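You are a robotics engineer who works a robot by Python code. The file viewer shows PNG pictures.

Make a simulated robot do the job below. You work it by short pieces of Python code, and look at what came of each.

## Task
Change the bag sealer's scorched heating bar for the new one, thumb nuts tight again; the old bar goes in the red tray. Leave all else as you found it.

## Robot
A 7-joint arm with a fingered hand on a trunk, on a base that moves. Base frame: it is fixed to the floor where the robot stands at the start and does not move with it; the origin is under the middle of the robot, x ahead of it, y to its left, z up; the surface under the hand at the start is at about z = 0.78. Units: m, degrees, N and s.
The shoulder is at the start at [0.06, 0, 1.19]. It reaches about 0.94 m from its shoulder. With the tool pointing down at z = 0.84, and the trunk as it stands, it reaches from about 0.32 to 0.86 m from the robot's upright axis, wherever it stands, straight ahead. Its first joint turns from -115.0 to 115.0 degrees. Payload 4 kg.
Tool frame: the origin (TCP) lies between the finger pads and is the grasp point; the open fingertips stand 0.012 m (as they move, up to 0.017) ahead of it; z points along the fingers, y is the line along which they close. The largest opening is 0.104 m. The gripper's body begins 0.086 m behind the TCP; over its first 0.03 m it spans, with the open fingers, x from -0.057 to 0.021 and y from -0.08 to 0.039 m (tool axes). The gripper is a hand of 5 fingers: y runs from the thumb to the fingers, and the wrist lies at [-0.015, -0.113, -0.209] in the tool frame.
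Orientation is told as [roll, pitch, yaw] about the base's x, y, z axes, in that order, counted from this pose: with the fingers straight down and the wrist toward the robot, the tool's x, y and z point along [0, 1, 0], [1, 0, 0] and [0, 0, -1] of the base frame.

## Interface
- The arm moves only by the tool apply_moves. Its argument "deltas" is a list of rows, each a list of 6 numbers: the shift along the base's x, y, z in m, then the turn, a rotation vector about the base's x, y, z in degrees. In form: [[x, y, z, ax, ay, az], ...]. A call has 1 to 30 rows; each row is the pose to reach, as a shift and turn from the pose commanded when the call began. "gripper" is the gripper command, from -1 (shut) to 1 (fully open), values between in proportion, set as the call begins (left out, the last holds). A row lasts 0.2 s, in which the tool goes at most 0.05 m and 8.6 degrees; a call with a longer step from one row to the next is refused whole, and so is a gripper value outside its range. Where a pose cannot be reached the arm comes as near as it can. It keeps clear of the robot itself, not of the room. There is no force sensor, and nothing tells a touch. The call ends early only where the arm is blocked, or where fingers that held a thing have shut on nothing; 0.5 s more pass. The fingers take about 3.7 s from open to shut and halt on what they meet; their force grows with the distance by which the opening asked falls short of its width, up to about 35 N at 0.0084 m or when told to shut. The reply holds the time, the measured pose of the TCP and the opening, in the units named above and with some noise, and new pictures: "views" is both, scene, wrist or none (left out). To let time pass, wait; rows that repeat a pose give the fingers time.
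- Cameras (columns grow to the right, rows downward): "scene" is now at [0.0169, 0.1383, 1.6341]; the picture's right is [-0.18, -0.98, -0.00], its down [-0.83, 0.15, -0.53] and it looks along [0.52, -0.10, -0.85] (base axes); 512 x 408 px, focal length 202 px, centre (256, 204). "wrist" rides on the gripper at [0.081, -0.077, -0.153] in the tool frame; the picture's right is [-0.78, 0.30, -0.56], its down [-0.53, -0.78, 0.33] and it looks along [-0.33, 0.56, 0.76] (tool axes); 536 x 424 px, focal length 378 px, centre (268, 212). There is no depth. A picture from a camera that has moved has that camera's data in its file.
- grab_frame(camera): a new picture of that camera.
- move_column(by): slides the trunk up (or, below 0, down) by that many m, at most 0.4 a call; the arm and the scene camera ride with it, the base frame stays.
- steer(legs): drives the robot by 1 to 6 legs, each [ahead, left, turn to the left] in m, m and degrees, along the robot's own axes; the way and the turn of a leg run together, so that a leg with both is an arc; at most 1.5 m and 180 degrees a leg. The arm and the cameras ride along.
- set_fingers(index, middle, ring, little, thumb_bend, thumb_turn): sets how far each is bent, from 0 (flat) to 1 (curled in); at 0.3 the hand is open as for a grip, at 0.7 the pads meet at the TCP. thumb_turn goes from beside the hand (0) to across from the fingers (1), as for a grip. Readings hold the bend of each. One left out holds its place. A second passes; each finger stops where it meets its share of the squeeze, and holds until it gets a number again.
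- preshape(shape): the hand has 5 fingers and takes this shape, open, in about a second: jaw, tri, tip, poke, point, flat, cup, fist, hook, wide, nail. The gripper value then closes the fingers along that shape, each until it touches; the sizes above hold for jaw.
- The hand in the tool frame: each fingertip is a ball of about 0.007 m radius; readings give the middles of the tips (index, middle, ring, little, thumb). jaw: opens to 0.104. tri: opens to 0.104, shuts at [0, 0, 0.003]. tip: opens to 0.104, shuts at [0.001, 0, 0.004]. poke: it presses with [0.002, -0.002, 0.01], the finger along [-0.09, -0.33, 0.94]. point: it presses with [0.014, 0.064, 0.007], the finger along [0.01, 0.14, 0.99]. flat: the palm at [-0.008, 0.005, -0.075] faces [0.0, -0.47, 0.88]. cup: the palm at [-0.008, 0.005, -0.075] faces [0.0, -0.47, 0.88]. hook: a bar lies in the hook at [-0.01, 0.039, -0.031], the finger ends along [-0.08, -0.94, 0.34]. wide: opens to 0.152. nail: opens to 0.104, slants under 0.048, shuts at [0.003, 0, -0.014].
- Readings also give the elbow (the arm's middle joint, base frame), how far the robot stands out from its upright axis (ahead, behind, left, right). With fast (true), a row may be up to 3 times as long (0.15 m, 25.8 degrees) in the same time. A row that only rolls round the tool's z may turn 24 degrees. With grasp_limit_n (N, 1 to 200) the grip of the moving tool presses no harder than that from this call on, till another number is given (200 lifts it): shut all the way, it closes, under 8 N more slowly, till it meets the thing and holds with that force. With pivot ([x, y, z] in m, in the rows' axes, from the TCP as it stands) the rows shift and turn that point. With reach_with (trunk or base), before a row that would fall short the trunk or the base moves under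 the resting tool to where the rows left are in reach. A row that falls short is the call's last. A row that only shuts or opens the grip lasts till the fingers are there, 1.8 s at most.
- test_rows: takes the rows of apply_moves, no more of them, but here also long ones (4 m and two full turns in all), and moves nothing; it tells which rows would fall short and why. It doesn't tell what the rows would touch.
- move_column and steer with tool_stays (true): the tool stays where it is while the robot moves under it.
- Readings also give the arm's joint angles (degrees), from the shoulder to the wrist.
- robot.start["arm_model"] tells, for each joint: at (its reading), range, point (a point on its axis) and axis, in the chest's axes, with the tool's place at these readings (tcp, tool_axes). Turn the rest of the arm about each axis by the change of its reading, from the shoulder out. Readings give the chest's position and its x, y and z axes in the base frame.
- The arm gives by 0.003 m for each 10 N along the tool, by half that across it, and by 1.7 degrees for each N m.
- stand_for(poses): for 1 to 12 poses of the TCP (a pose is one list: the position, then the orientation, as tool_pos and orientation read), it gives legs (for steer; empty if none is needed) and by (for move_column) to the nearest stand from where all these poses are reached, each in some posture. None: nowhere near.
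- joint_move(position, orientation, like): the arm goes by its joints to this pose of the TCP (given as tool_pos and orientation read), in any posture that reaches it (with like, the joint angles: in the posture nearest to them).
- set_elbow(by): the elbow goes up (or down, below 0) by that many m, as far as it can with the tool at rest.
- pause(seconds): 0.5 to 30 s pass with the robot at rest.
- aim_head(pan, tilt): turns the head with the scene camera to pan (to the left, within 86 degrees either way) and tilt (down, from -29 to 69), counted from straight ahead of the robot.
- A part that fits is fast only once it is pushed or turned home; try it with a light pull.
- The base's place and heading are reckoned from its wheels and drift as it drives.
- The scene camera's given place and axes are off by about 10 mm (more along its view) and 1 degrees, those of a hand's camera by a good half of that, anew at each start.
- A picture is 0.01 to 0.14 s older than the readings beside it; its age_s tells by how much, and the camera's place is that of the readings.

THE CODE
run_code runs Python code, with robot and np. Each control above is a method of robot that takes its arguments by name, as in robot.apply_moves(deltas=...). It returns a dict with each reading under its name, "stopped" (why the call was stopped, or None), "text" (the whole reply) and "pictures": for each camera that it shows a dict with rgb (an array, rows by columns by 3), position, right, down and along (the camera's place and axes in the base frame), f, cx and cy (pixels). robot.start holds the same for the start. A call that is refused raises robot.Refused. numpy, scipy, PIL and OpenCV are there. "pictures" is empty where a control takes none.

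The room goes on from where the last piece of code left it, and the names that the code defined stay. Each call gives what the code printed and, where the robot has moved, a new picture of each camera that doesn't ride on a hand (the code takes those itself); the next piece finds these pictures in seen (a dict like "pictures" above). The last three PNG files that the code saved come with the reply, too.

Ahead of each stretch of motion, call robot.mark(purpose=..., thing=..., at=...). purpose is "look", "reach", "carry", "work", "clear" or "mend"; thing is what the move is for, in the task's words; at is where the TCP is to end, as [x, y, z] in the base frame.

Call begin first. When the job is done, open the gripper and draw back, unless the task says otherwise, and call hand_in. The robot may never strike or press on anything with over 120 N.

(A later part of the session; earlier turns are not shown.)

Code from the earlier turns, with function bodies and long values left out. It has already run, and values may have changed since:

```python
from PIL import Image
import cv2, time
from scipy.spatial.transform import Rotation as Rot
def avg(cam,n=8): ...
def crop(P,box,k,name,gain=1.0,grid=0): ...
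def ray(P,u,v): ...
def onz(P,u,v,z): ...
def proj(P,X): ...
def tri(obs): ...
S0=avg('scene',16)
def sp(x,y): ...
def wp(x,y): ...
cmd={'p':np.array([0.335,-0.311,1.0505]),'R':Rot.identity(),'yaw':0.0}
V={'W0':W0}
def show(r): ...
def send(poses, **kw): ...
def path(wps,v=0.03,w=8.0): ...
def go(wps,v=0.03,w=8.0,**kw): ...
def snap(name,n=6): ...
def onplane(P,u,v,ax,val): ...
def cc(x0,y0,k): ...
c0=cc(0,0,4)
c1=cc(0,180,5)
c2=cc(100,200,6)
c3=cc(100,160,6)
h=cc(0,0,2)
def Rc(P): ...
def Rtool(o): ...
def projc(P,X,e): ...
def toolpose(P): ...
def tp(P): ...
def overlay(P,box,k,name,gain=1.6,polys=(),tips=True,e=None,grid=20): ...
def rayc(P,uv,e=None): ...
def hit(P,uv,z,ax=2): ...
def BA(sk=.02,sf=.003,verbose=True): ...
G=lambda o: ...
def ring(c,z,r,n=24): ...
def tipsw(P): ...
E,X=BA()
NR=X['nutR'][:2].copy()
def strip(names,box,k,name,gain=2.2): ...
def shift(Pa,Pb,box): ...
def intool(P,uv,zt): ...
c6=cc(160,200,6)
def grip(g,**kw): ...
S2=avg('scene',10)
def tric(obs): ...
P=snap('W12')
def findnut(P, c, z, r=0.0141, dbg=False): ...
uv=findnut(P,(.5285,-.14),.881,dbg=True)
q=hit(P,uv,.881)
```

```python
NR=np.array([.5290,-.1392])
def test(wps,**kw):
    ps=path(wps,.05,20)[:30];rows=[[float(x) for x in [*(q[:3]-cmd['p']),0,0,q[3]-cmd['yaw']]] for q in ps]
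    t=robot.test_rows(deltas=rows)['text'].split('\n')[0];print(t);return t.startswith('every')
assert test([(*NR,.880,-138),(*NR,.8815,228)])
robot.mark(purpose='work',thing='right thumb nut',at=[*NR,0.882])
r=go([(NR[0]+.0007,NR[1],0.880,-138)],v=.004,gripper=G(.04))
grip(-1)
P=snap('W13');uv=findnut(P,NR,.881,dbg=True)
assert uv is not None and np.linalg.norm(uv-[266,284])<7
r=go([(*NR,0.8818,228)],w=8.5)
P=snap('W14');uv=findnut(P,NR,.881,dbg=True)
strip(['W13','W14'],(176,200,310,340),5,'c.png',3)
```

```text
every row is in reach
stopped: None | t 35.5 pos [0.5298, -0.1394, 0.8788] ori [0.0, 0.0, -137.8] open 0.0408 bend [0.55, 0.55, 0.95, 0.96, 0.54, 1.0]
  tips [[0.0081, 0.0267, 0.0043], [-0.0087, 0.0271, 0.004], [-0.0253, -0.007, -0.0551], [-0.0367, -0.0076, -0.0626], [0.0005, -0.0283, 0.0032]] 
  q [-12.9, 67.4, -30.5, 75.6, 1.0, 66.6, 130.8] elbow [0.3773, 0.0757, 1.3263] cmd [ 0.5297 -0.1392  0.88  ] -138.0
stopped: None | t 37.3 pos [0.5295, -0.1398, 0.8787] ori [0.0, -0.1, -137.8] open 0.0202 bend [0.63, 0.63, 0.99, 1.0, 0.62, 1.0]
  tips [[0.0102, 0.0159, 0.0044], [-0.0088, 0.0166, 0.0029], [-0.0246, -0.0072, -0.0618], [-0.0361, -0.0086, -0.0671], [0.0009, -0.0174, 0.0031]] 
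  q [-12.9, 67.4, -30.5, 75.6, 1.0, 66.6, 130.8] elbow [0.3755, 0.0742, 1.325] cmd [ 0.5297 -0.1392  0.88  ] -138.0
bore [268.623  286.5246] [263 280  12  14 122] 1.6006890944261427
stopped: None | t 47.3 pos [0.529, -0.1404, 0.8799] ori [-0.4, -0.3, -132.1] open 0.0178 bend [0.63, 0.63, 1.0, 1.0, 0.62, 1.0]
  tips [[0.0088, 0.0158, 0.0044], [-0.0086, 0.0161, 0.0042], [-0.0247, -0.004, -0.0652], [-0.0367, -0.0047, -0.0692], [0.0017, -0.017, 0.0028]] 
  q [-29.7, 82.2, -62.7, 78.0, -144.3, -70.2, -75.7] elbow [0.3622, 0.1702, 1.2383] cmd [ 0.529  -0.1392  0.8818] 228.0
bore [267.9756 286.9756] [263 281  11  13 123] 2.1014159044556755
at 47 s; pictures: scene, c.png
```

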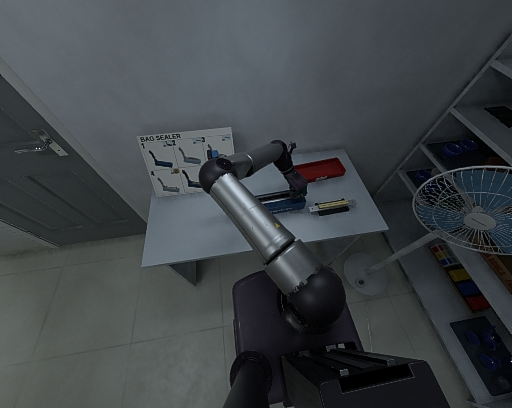

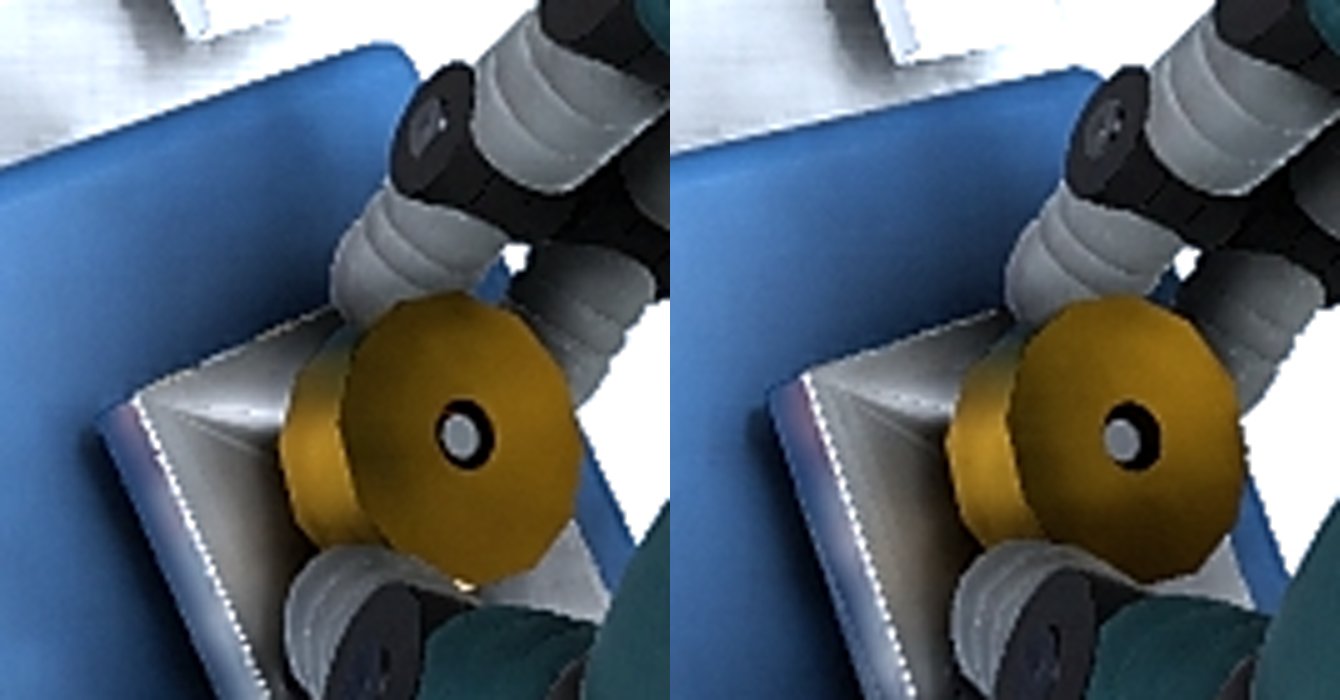

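```python
r=go([(*NR,0.8848,228)])
P=snap('W15');print(tp(V['W14']),tp(P))
strip(['W14','W15'],(176,200,310,340),5,'c.png',3)
```

```text
stopped: None | t 47.6 pos [0.5292, -0.1395, 0.8811] ori [-0.4, -0.2, -132.1] open 0.0178 bend [0.63, 0.63, 1.0, 1.0, 0.62, 1.0]
  tips [[0.0088, 0.0158, 0.0044], [-0.0086, 0.0161, 0.0042], [-0.0247, -0.004, -0.0652], [-0.0367, -0.0047, -0.0692], [0.0017, -0.017, 0.0028]] 
  q [-29.8, 82.2, -62.8, 78.2, -144.3, -70.0, -75.7] elbow [0.3622, 0.1702, 1.2383] cmd [ 0.529  -0.1392  0.8848] 228.0
(array([ 0.5288, -0.1409,  0.8801]), array([  -0.2947,   -0.2266, -132.1392])) (array([ 0.5292, -0.1407,  0.8807]), array([  -0.187 ,   -0.1888, -132.0912]))
at 48 s; pictures: scene, c.png
```

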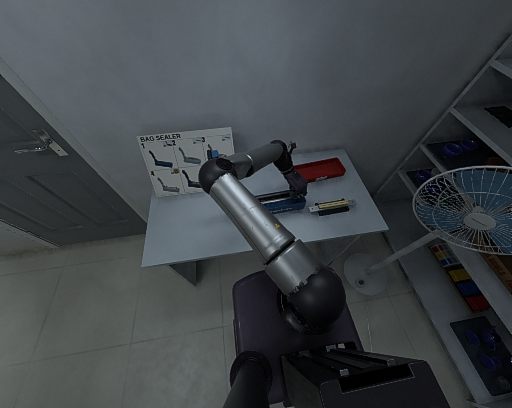

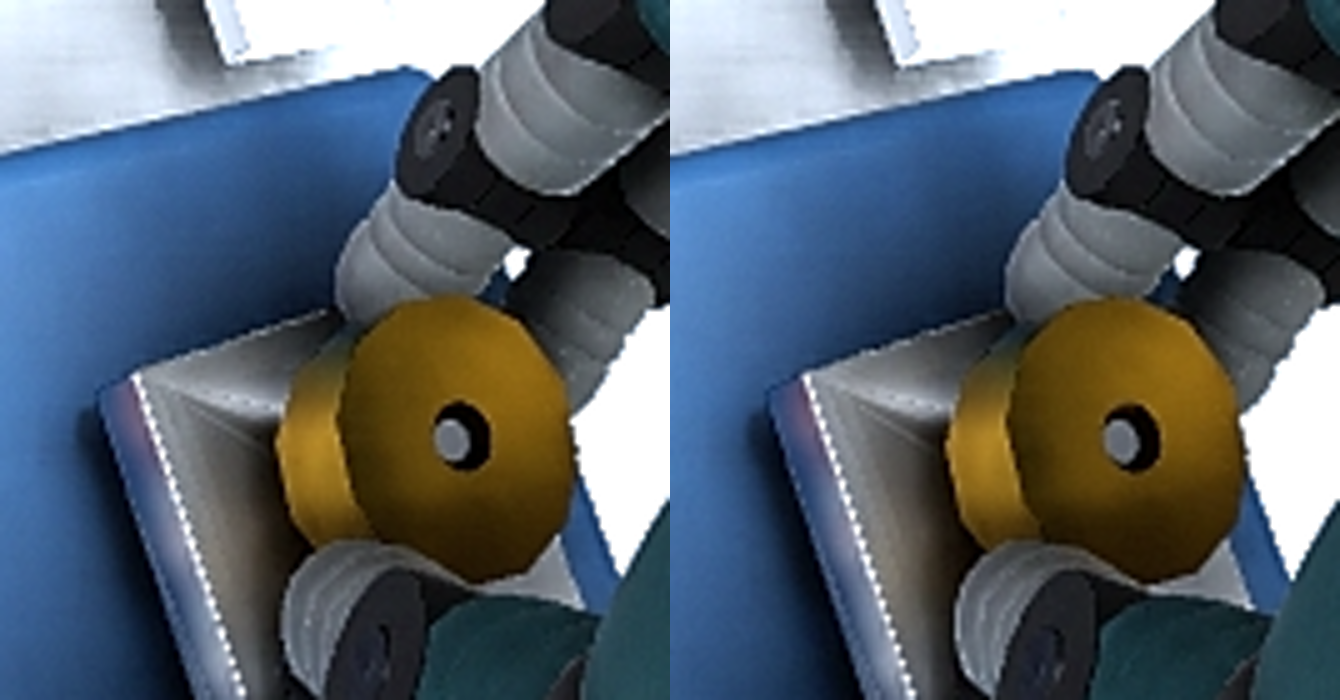

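```python
cnt=[20]
def sn(n=4):
    cnt[0]+=1;k='W%d'%cnt[0];snap(k,n);return k
def windback(N,zg,yaw0,up=.014,op=.04):
    # open, rise, roll back, look, sink, close
    here=(*cmd['p'],cmd['yaw'])
    r=send([here]+path([(*N,zg+up,cmd['yaw'],.008),(*N,zg+up,yaw0)],w=20),gripper=G(op));assert not r['stopped']
    k=sn();P=V[k];uv=findnut(P,N,zg+.0015);assert uv is not None
    d=hit(P,uv,toolpose(P)[0][2]-up+.0025)-toolpose(P)[0]
    print(k,'tcp',toolpose(P)[0],'nut rel',d,'nut',toolpose(P)[0][:2]+d[:2],'q',r['joint angles'],r['elbow'])
    assert np.linalg.norm(d[:2])<.005
    return k,toolpose(P)[0][:2]+d[:2]
def stroke(N,zg,yaw1,dz):
    r=send(path([(*N,zg,cmd['yaw'])],v=.006));assert not r['stopped']
    r=send([(*cmd['p'],cmd['yaw'])],gripper=-1);k0=sn();uv=findnut(V[k0],N,zg+.002);print(k0,'grip',r['opening'],uv,r['tool_pos'])
    assert uv is not None and np.linalg.norm(uv-[267,285])<8
    r=send(path([(*N,zg+dz,yaw1)],w=8.5));k1=sn();uv=findnut(V[k1],N,zg+.002);print(k1,'end',r['stopped'],r['opening'],uv,r['tool_pos'],r['orientation'],r['joint angles'],r['elbow'],r['time'])
    return k0,k1
robot.mark(purpose='work',thing='right thumb nut',at=[*NR,0.883])
k,n=windback(NR,.8812,-138);NR=(NR*2+n)/3
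k0,k1=stroke(NR,.8812,228,.003)
strip([k0,k1],(176,200,310,340),5,'c.png',3)
```

```text
W21 tcp [ 0.5278 -0.1396  0.8957] nut rel [ 0.0024  0.0003 -0.0115] nut [ 0.5302 -0.1393] q [-9.6, 63.5, -24.7, 76.6, -5.4, 68.0, 134.0] [0.3688, 0.0524, 1.3485]
W22 grip 0.019 [267.9597 287.2581] [0.529, -0.1392, 0.8806]
W23 end None 0.0155 [266.4113 287.6048] [0.5272, -0.1405, 0.8816] [-0.1, 0.0, -132.4] [-30.7, 84.0, -65.4, 78.3, -141.0, -71.2, -77.2] [0.3584, 0.1774, 1.2296] 66.3
at 66 s; pictures: scene, c.png
```

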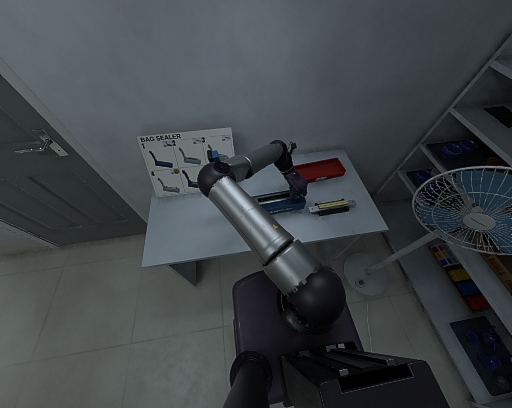

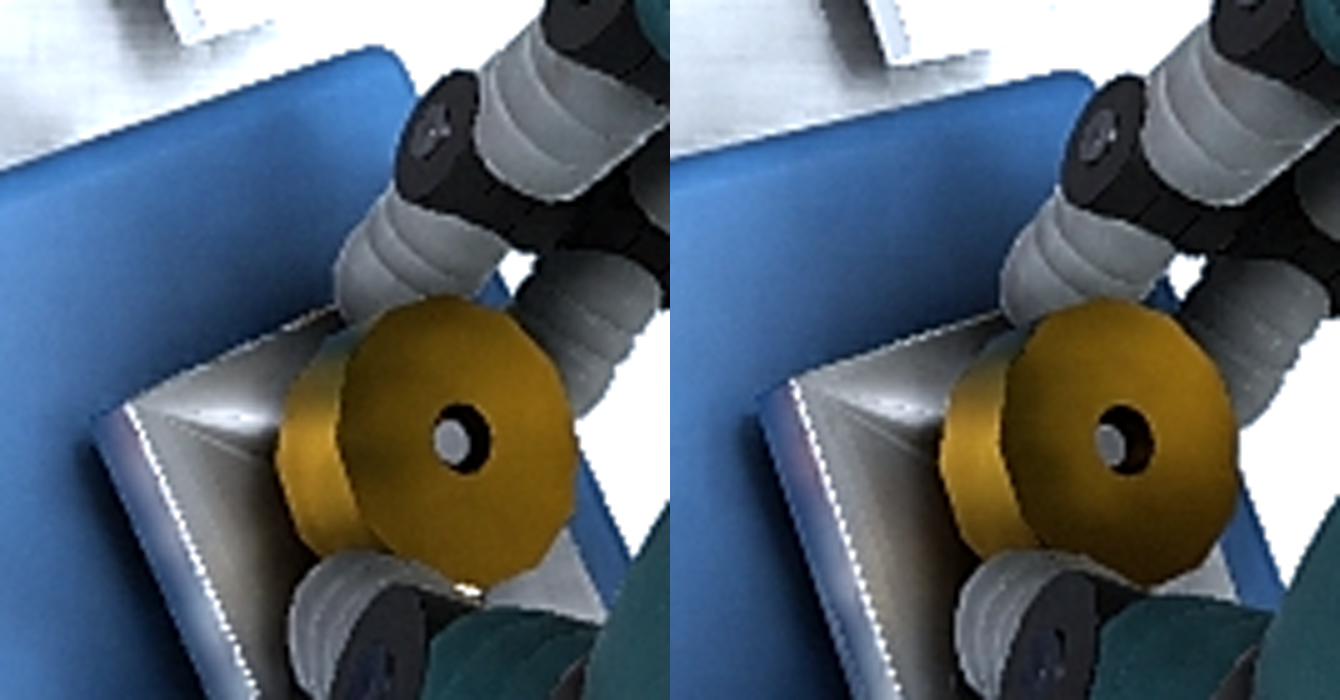

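```python
def stroke(N,zg,yaw1,dz,pull=0.):
    y0=cmd['yaw']
    r=send(path([(*N,zg,y0)],v=.006));assert not r['stopped']
    r=send([(*cmd['p'],y0)],gripper=-1);k0=sn();uv=findnut(V[k0],N,zg+.002);print(k0,'grip',r['opening'],uv,r['tool_pos'])
    assert uv is not None and np.linalg.norm(uv-[267,285])<8
    ym=yaw1-np.sign(yaw1-y0)*17
    r=send(path([(*N,zg+dz,ym),(*N,zg+dz+pull,yaw1)],w=8.5));k1=sn();uv=findnut(V[k1],N,zg+.002);print(k1,'end',r['stopped'],r['opening'],uv,r['tool_pos'],r['orientation'],r['joint angles'],r['elbow'],r['time'])
    print('rise',toolpose(V[k1])[0][2]-toolpose(V[k0])[0][2])
    return k0,k1
k,n=windback(NR,.8824,-138);NR=(NR*2+n)/3
k0,k1=stroke(NR,.8824,228,.0012,.003)
strip([k0,k1],(176,200,310,340),5,'c.png',3)
```

```text
W24 tcp [ 0.5272 -0.1397  0.8951] nut rel [ 0.0023  0.0003 -0.0115] nut [ 0.5295 -0.1394] q [-9.8, 63.6, -24.9, 76.5, -5.3, 68.1, 134.2] [0.3682, 0.0525, 1.3472]
W25 grip 0.02 [268.125  287.1833] [0.5297, -0.1394, 0.881]
W26 end None 0.0186 [268.075  287.5333] [0.5286, -0.1394, 0.8851] [-0.3, -0.2, -131.9] [-30.5, 83.1, -64.5, 78.4, -142.5, -70.7, -76.9] [0.3622, 0.1752, 1.2341] 84.9
rise 0.0032545210303314143
at 85 s; pictures: scene, c.png
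```

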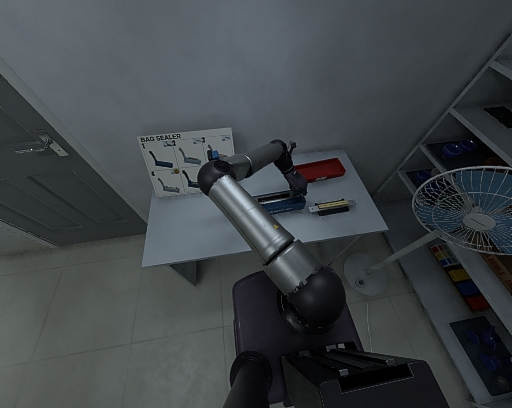

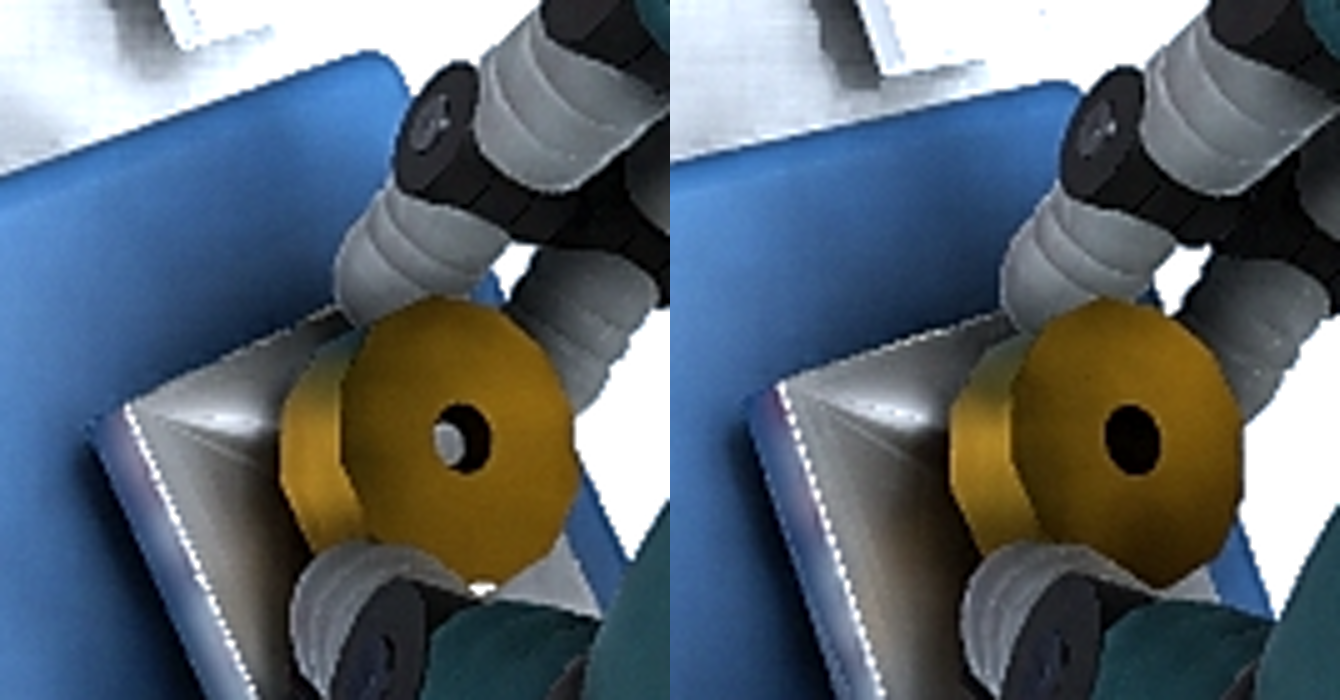

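```python
robot.mark(purpose='carry',thing='right thumb nut',at=[0.40,-0.125,0.792])
r=go([(*NR,0.899,228,.004),(*NR,0.915,228,.008)])
k=sn();print(k,tp(V[k]))
crop(V[k],(100,180,340,400),5,'a.png',2.2,20)
print('table front',[hit(V['W8'],h(*p),.779) for p in [(245,2),(630,340)]],[hit(V['W7'],h(*p),.779) for p in [(2,146),(360,1)]])
def intoolx(P,uv,xt):
    o,d=rayc(P,uv);p,R=toolpose(P);o=R.T@(o-p);d=R.T@d;return o+d*(xt-o[0])/d[0]
for nm,p in [('DIP',(528,442)),('PIP',(590,380)),('thumb IP',(507,660))]:
    print(nm,[intoolx(V['W6'],h(*p),x) for x in (.008,.015,.018,.021)])
c7=cc(330,10,6)
P=V['W7']
print('nutL',hit(P,c7(365,530),.8785))
for nm,p,x in [('cheek F bottom',(212,420),.495),('cheek F top',(540,160),.495),('cheek F top far',(590,75),.495),('cheek B top',(712,395),.538),('lever bottom F',(463,265),.500),('lever bottom B',(580,412),.533),('lever F edge',(790,5),.500),('lever B edge',(1170,5),.533)]:
    print(nm,hit(P,c7(*p),x,0))
```

```text
stopped: None | t 86.5 pos [0.5297, -0.139, 0.9137] ori [-0.3, -0.2, -132.0] open 0.0186 bend [0.63, 0.63, 1.0, 1.0, 0.62, 1.0]
  tips [[0.0092, 0.0161, 0.0039], [-0.0097, 0.0155, 0.0038], [-0.0252, -0.0042, -0.0653], [-0.0378, -0.0052, -0.0708], [0.0, -0.0167, 0.0022]] 
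  q [-31.1, 80.4, -66.1, 79.3, -144.0, -72.5, -78.0] elbow [0.3537, 0.1798, 1.252] cmd [ 0.5294 -0.1393  0.915 ] 228.0
W27 (array([ 0.5291, -0.1403,  0.9125]), array([  -0.1418,   -0.1425, -131.9327]))
table front [array([ 0.3251, -0.3177,  0.779 ]), array([ 0.3222, -0.0915,  0.779 ])] [array([ 0.3246, -0.1104,  0.779 ]), array([0.3258, 0.0686, 0.779 ])]
DIP [array([0.008 , 0.0391, 0.0114]), array([ 0.015 ,  0.0279, -0.0047]), array([ 0.018 ,  0.0231, -0.0116]), array([ 0.021 ,  0.0182, -0.0185])]
PIP [array([ 0.008 ,  0.0503, -0.0122]), array([ 0.015 ,  0.0379, -0.026 ]), array([ 0.018 ,  0.0326, -0.0319]), array([ 0.021 ,  0.0273, -0.0378])]
thumb IP [array([ 0.008 , -0.0279, -0.0178]), array([ 0.015 , -0.0325, -0.031 ]), array([ 0.018 , -0.0345, -0.0367]), array([ 0.021 , -0.0365, -0.0424])]
nutL [0.516  0.0695 0.8785]
cheek F bottom [0.495  0.1062 0.8519]
cheek F top [0.495  0.1063 0.9107]
cheek F top far [0.495  0.1565 0.9054]
cheek B top [0.538  0.1183 0.9061]
lever bottom F [0.5    0.1075 0.8943]
lever bottom B [0.533  0.1375 0.883 ]
lever F edge [0.5    0.113  0.9419]
lever B edge [0.533  0.1395 0.968 ]
at 86 s; pictures: scene, a.png
```

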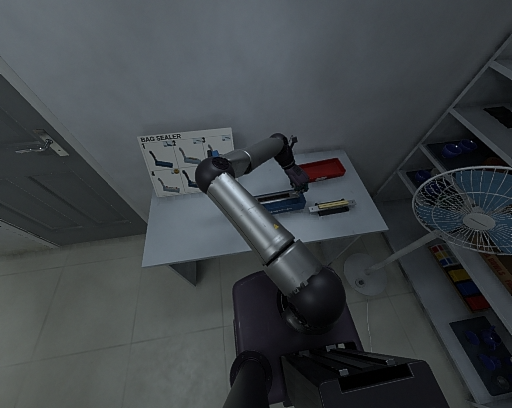

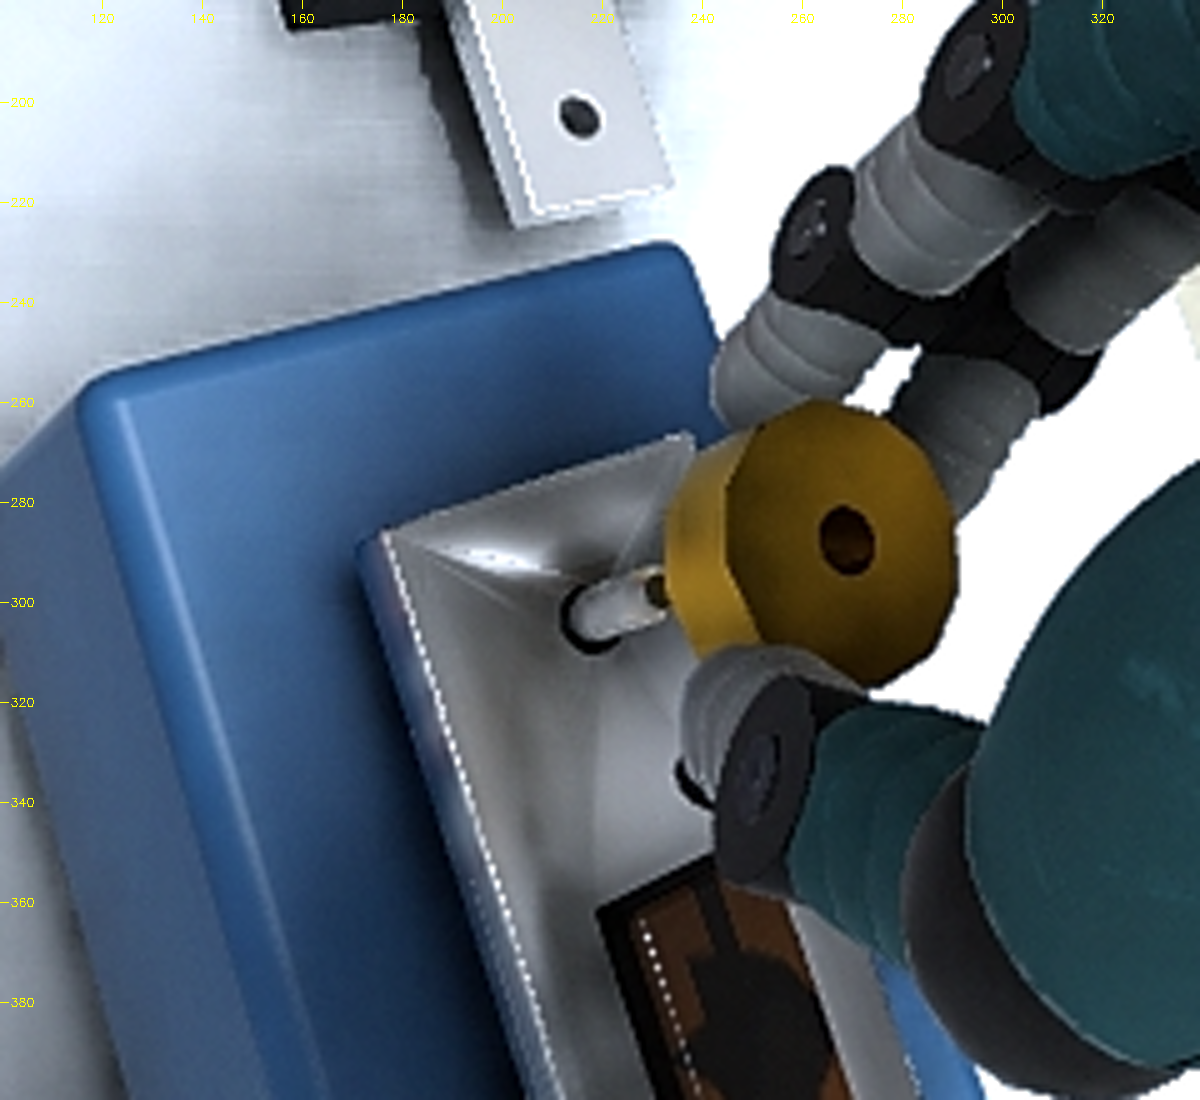

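```python
PR=np.array([.395,-.125])
assert test([(.43,-.128,.92,95),(*PR,.88,75),(*PR,.80,60)])
r=go([(.43,-.128,.92,95)],w=8.5)
k=sn(6);print(k,tp(V[k]));crop(V[k],(0,0,536,424),2,'a.png',1.6,20)
r=go([(PR[0]+.003,PR[1],.885,75),(*PR,.805,60)],v=.025,w=8.5)
k=sn(6);print(k,tp(V[k]));crop(V[k],(0,0,536,424),2,'b.png',1.6,20)
```

```text
every row is in reach
stopped: None | t 90.8 pos [0.4283, -0.1277, 0.9205] ori [0.4, 0.2, 95.3] open 0.0192 bend [0.63, 0.63, 1.0, 1.0, 0.61, 1.0]
  tips [[0.0092, 0.0161, 0.0039], [-0.008, 0.0168, 0.0041], [-0.0252, -0.0042, -0.0653], [-0.0378, -0.0052, -0.0708], [0.0006, -0.018, 0.002]] 
  q [-9.9, 71.1, -60.9, 96.9, -103.5, -97.0, 6.6] elbow [0.3828, 0.057, 1.3051] cmd [ 0.43  -0.128  0.92 ] 95.0
W28 (array([ 0.4286, -0.1277,  0.9199]), array([ 0.294 ,  0.1586, 95.2499]))
stopped: None | t 92.6 pos [0.3936, -0.1248, 0.8043] ori [0.0, 0.0, 60.1] open 0.0195 bend [0.63, 0.64, 1.0, 1.0, 0.61, 1.0]
  tips [[0.0076, 0.0163, 0.0041], [-0.01, 0.0163, 0.0036], [-0.0252, -0.0042, -0.0653], [-0.0378, -0.0052, -0.0708], [0.0006, -0.0169, 0.0022]] 
  q [-3.9, 80.8, -49.0, 108.2, -75.5, -84.1, 13.1] elbow [0.4044, 0.0232, 1.2464] cmd [ 0.395 -0.125  0.805] 60.0
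W29 (array([ 0.3949, -0.1245,  0.8036]), array([ 0.0242,  0.0634, 60.1001]))
at 93 s; pictures: scene, a.png, b.png
```

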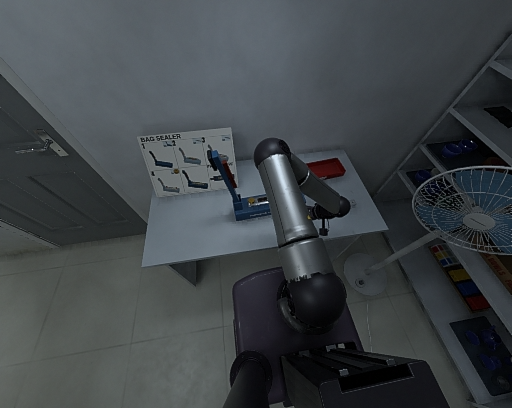

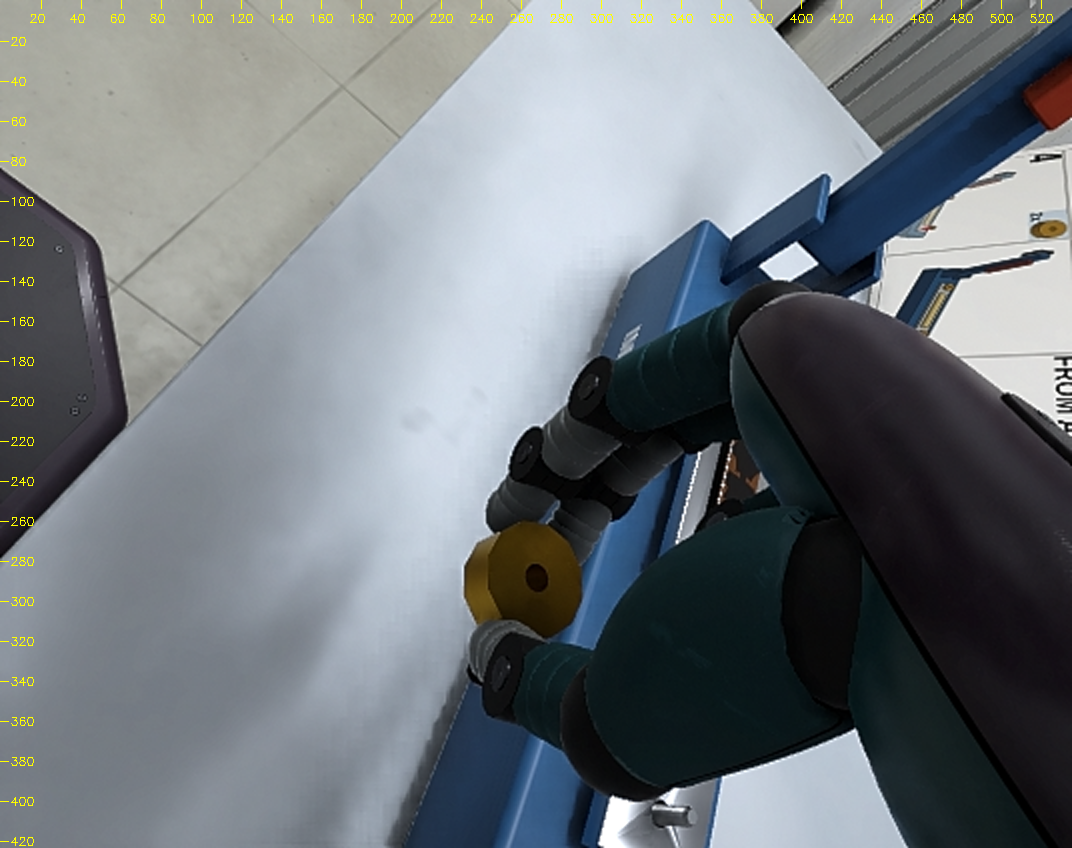

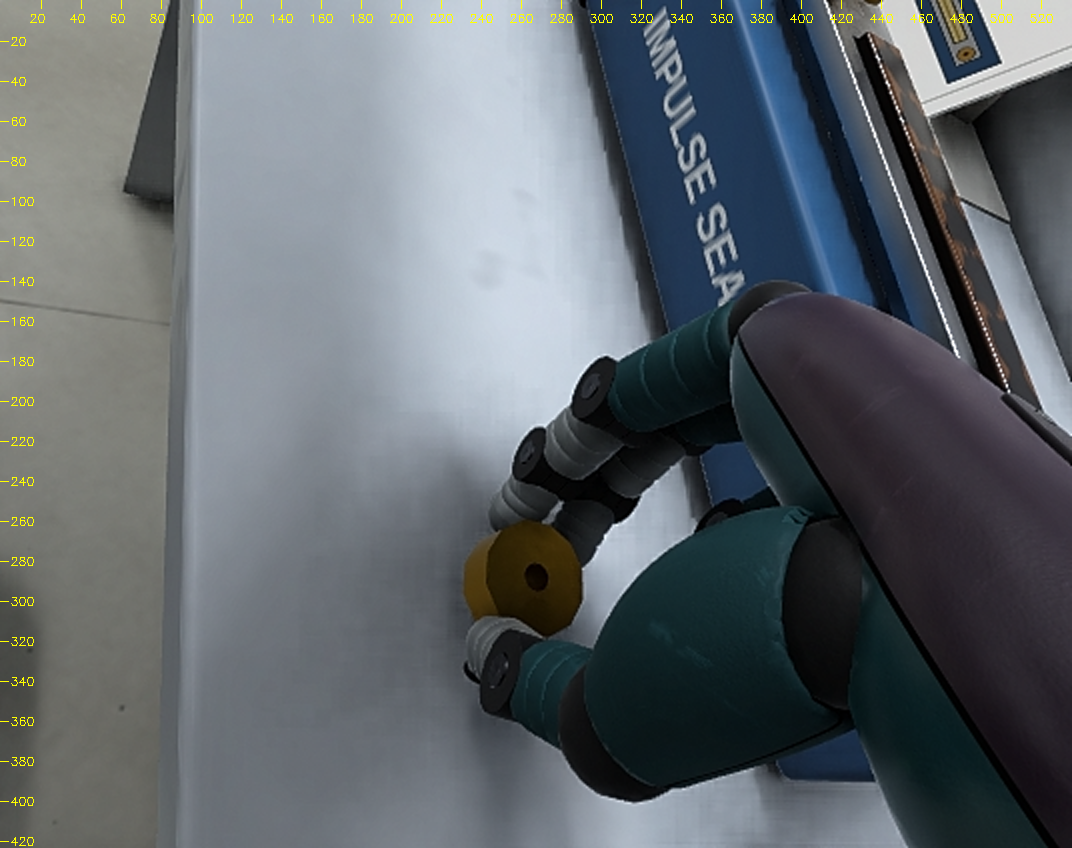

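```python
for z in (.775,.779,.783):
    print(z,hit(V['W29'],h(180,400),z)[0],hit(V['W28'],h(300,241),z)[0],hit(V['W7'],h(2,146),z)[0],hit(V['W8'],h(630,340),z)[0])
r=go([(*PR,.7915,60)],v=.004)
k=sn();print(k,tp(V[k]))
strip(['W29',k],(196,220,320,360),5,'c.png',2.5)
```

```text
0.775 0.3214602127595778 0.3216176496624097 0.3224102130186366 0.31788083094236963
0.779 0.32075311721922833 0.3221042630467224 0.32455249475667436 0.3222350575798456
0.783 0.32004602167887886 0.3225908764310352 0.3266947764947122 0.3265892842173216
stopped: None | t 93.8 pos [0.3943, -0.1256, 0.791] ori [-0.1, -0.1, 60.1] open 0.0192 bend [0.63, 0.64, 1.0, 1.0, 0.61, 1.0]
  tips [[0.0094, 0.016, 0.0039], [-0.01, 0.0163, 0.0036], [-0.0252, -0.0042, -0.0653], [-0.0378, -0.0052, -0.0708], [0.0006, -0.0169, 0.0022]] 
  q [-3.3, 82.3, -47.7, 107.2, -74.3, -83.4, 12.4] elbow [0.4062, 0.0194, 1.2361] cmd [ 0.395  -0.125   0.7915] 60.0
W30 (array([ 0.3941, -0.1248,  0.7901]), array([-0.1013, -0.0477, 59.9993]))
at 94 s; pictures: scene, c.png
```

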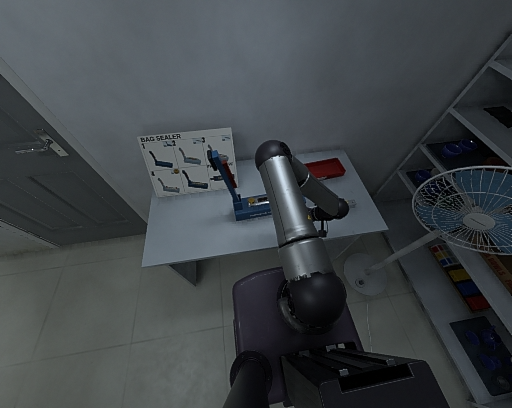

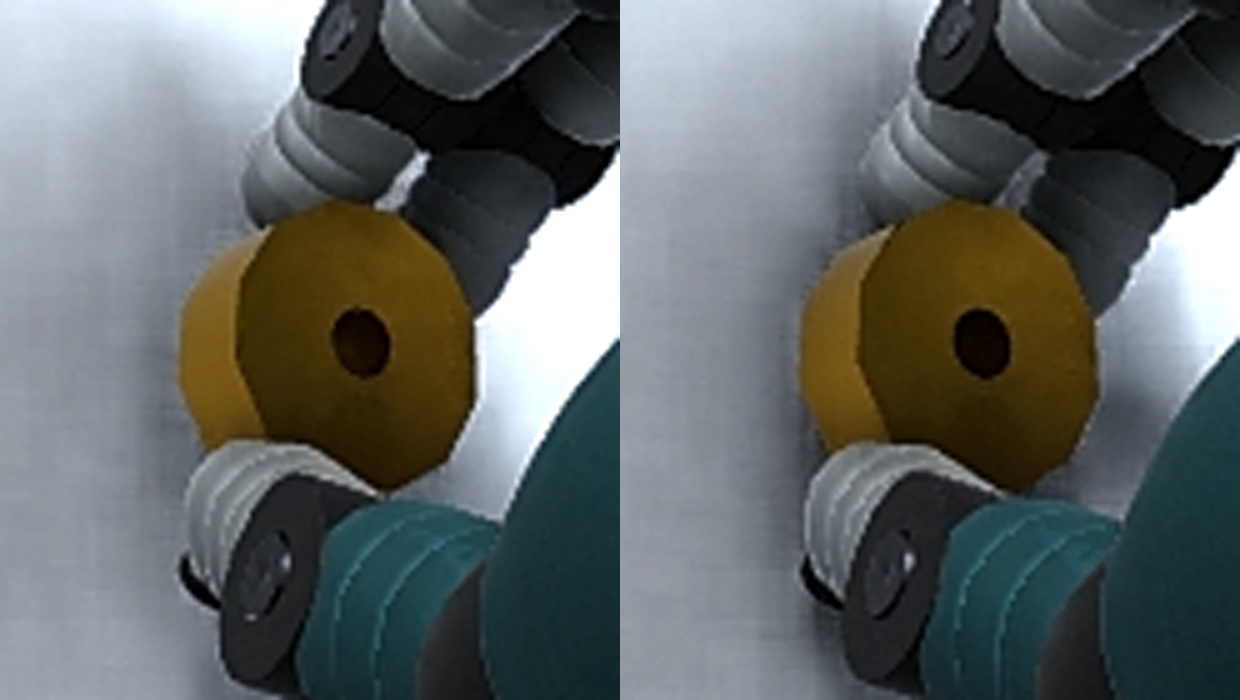

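```python
r=go([(*PR,.7880,60)],v=.002)
k=sn();print(k,tp(V[k]))
strip(['W30',k],(196,220,320,360),5,'c.png',2.5)
crop(V['W28'],(330,10,536,170),6,'a.png',2,20);
crop(V['W29'],(360,0,536,200),6,'b.png',2.2,20);
```

```text
stopped: None | t 94.5 pos [0.3945, -0.1253, 0.7908] ori [-0.1, -0.3, 59.9] open 0.0189 bend [0.63, 0.64, 1.0, 1.0, 0.61, 1.0]
  tips [[0.0095, 0.015, 0.0043], [-0.01, 0.0163, 0.0036], [-0.0252, -0.0042, -0.0653], [-0.0378, -0.0052, -0.0708], [0.0009, -0.0179, 0.0027]] 
  q [-3.2, 82.3, -47.6, 107.1, -74.3, -83.4, 12.5] elbow [0.4062, 0.0194, 1.2361] cmd [ 0.395 -0.125  0.788] 60.0
W31 (array([ 0.3944, -0.1246,  0.7899]), array([-0.0878, -0.1306, 59.9344]))
at 94 s; pictures: scene, c.png, a.png, b.png
```

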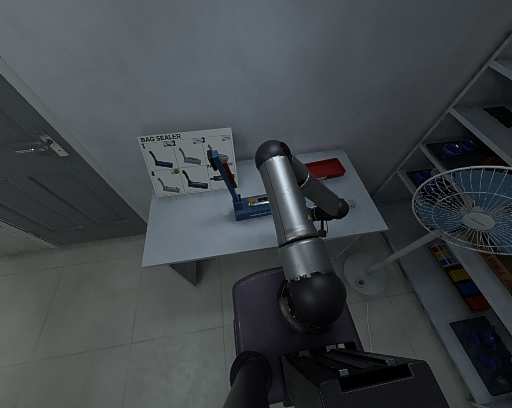

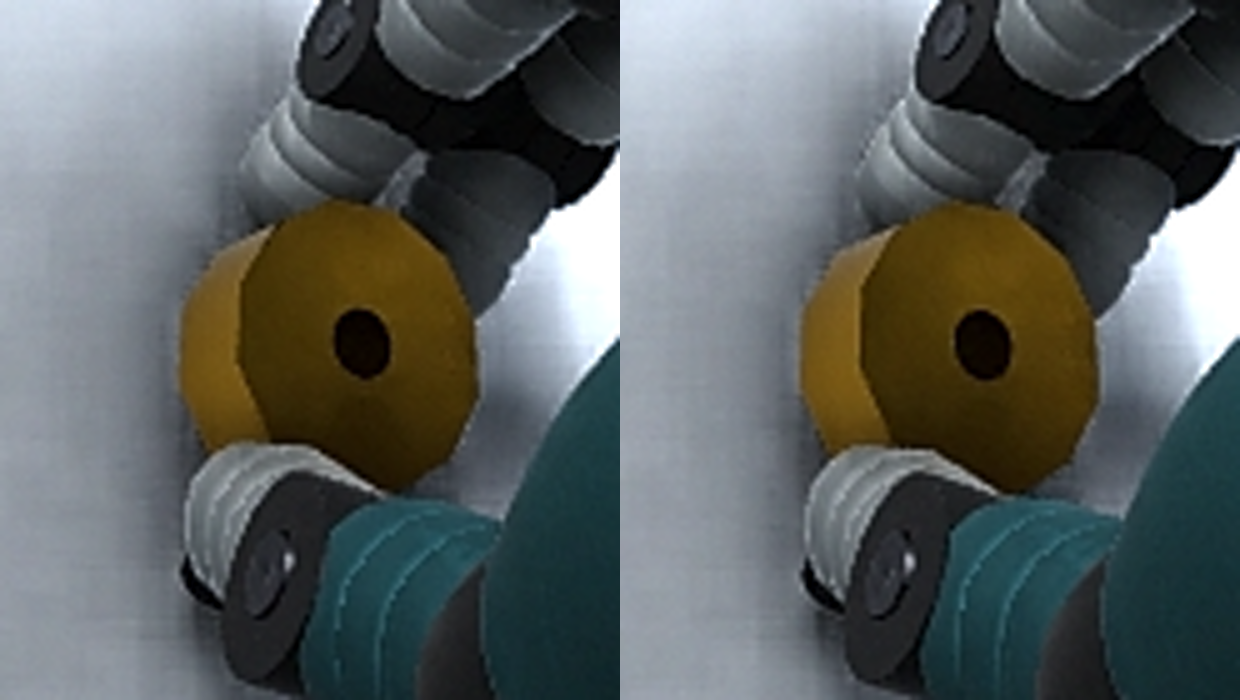

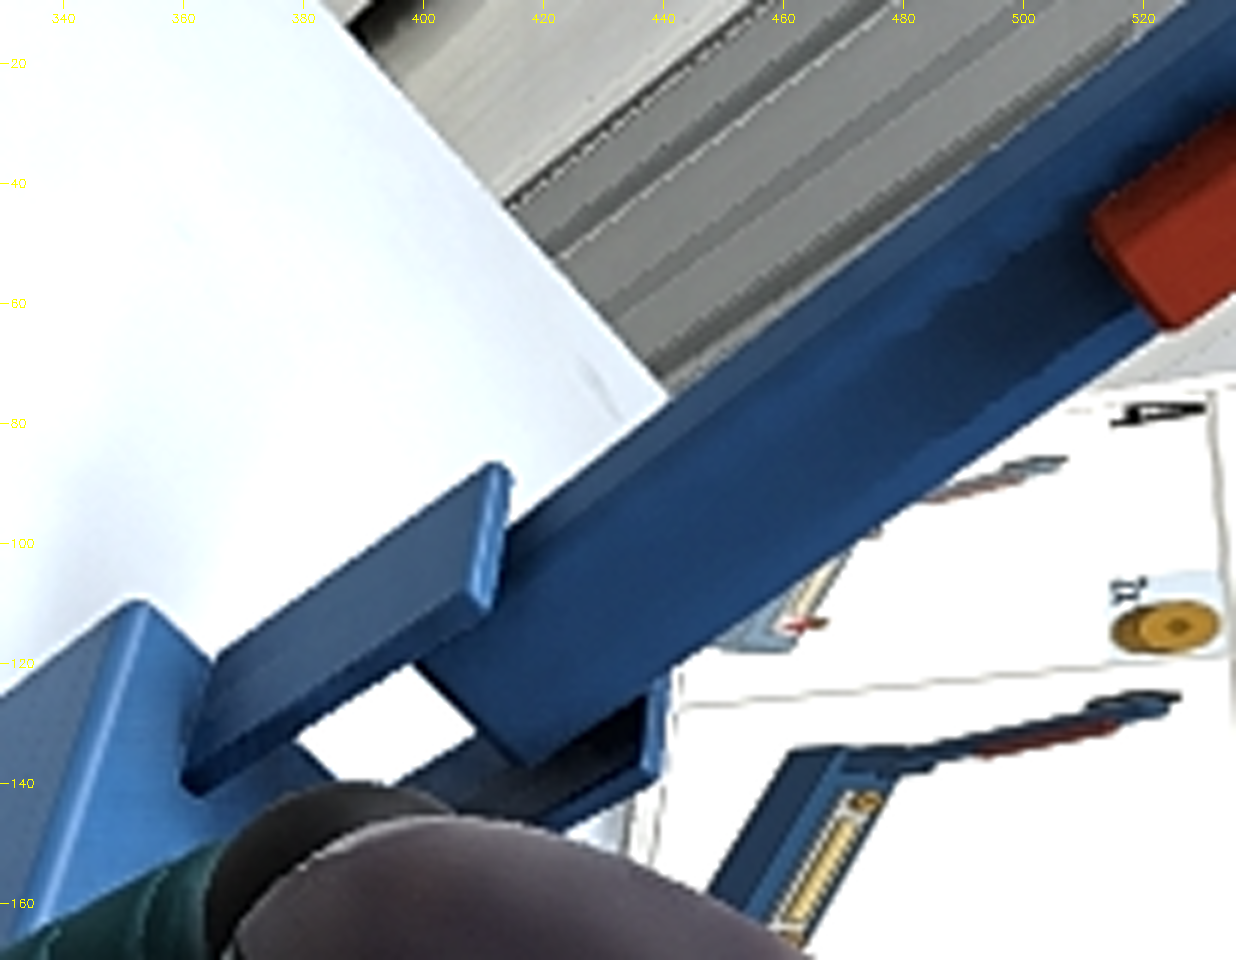

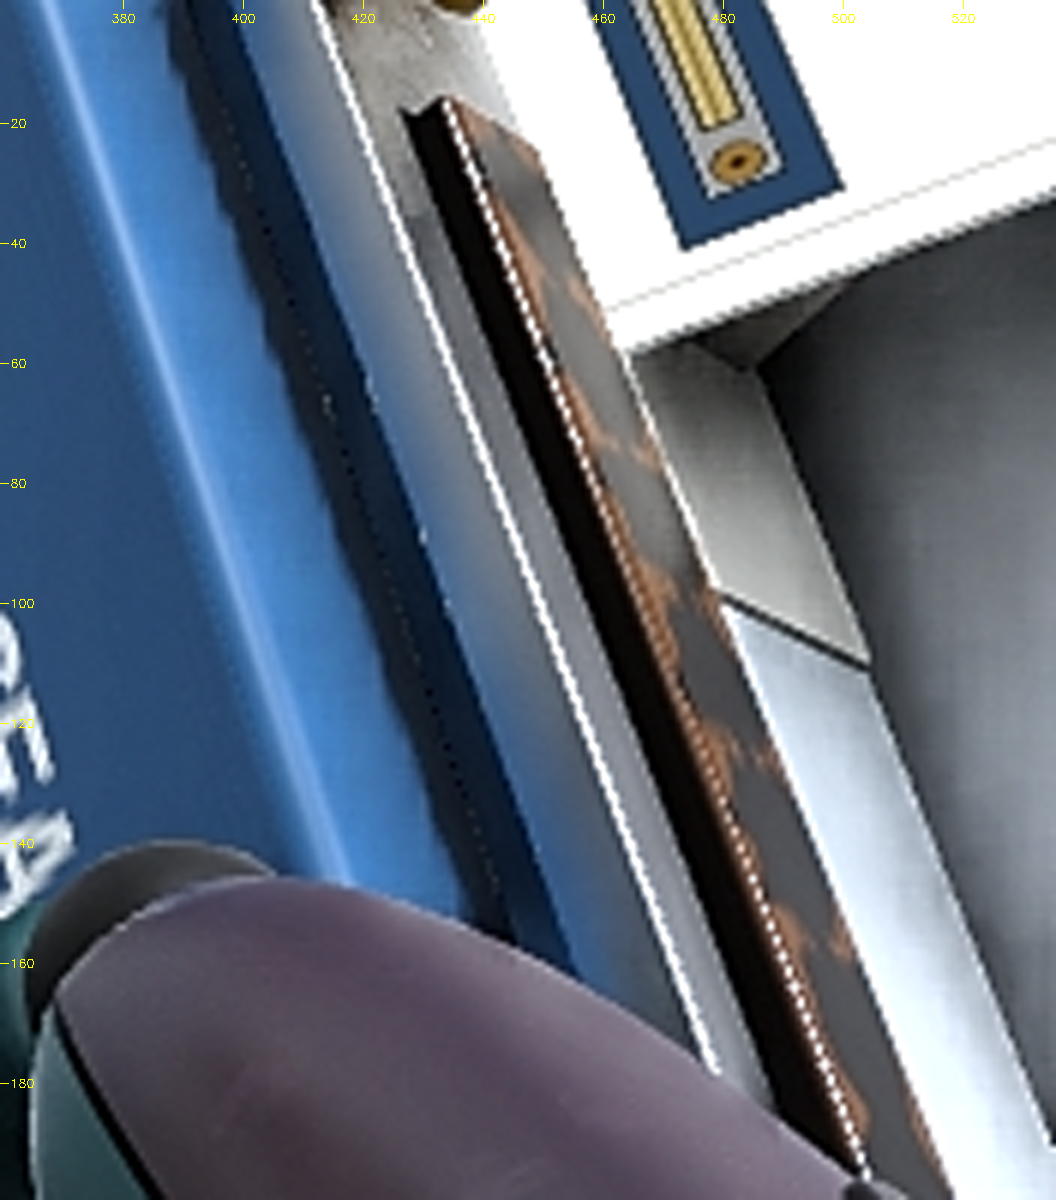

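```python
# sealer heading now, from the frame's front top edge
c9=cc(360,0,6)
a=hit(V['W29'],c9(317,3),.8645);b=hit(V['W29'],c9(716,1065),.8645);print(a,b,np.degrees(np.arctan2(-(a-b)[0],(a-b)[1])))
a=hit(V['W29'],h(592,20),.779);b=hit(V['W29'],h(712,508),.779);print(a,b,np.degrees(np.arctan2(-(a-b)[0],(a-b)[1])))
ck=cc(100,180,5)
a=hit(V['W27'],ck(386,533),.8645);b=hit(V['W27'],ck(584,1098),.8645);print(a,b,np.degrees(np.arctan2(-(b-a)[0],(b-a)[1])), 'hole',hit(V['W27'],ck(590,619),.8645))
print('stud top W28',hit(V['W28'],h(690,817),.879))
def toS(o,d,N,th):
    R=Rot.from_euler('z',th,degrees=True).as_matrix();return R.T@(o-np.r_[N,0]),R.T@d
def triS(rs):
    A=np.zeros((3,3));b=np.zeros(3)
    for o,d in rs:
        M=np.eye(3)-np.outer(d,d);A+=M;b+=M@o
    X=np.linalg.solve(A,b);return X-[0,.21,0],[round(float(np.linalg.norm(np.cross(X-o,d))),4) for o,d in rs]
for nm,p7,p28 in [('cheek F bottom',(210,418),(190,788)),('cheek F top',(538,158),(480,603)),('cheek F far top',(588,73),(498,470)),('cheek B top',(712,392),(650,770)),('lever bottom B',(580,412),(528,767))]:
    print(nm,triS([toS(*rayc(V['W7'],c7(*p7)),(.5165,-.1415),0.1),toS(*rayc(V['W28'],c7(*p28)),(.5294,-.1393),3.4)]))
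for nm,p,t in [('red front corner',(1112,262),-.009),('red back corner',(1172,330),.009),('red root',(1090,222),-.009),('lever back edge',(1150,335),.016),('lever back edge',(850,550),.016),('lever back edge',(530,766),.016)]:
    o,d=toS(*rayc(V['W28'],c7(*p)),(.5294,-.1393),3.4);print(nm,o+d*(t-o[0])/d[0]-[0,.21,0])
for nm,p,t in [('frame top',(505,500),-.021),('frame bottom',(422,535),-.021),('bar bottom',(385,570),-.014),('ridge top',(605,490),-.009),('ridge top back',(668,470),.009)]:
    o,d=toS(*rayc(V['W29'],c9(*p)),(.5294,-.1393),3.4);print(nm,o+d*(t-o[0])/d[0]-[0,.21,0])
```

```text
[0.4995 0.0497 0.8645] [ 0.5093 -0.0777  0.8645] 4.377494385267477
[0.4804 0.1147 0.779 ] [ 0.4915 -0.1007  0.779 ] 2.962749505363119
[ 0.5515 -0.1549  0.8645] [ 0.546  -0.0925  0.8645] 5.0902149146901765 hole [ 0.5303 -0.1394  0.8645]
stud top W28 [ 0.5306 -0.1416  0.879 ]
cheek F bottom (array([-0.0211,  0.04  ,  0.8512]), [0.0005, 0.0005])
cheek F top (array([-0.0211,  0.0392,  0.9107]), [0.0006, 0.0006])
cheek F far top (array([-0.0226,  0.0725,  0.9109]), [0.0006, 0.0006])
cheek B top (array([0.0192, 0.0382, 0.9111]), [0.0007, 0.0007])
lever bottom B (array([0.0128, 0.0467, 0.8926]), [0.0008, 0.0008])
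red front corner [-0.009   0.0469  0.9961]
red back corner [0.009  0.0557 0.9943]
red root [-0.009   0.0596  0.9939]
lever back edge [0.016  0.07   0.9886]
lever back edge [0.016  0.0604 0.946 ]
lever back edge [0.016  0.0518 0.8909]
frame top [-0.021  -0.0861  0.8661]
frame bottom [-0.021  -0.0842  0.8573]
bar bottom [-0.014  -0.0814  0.8492]
ridge top [-0.009  -0.085   0.8706]
ridge top back [ 0.009  -0.0776  0.8705]
at 94 s; pictures: none, as the robot has not moved
```

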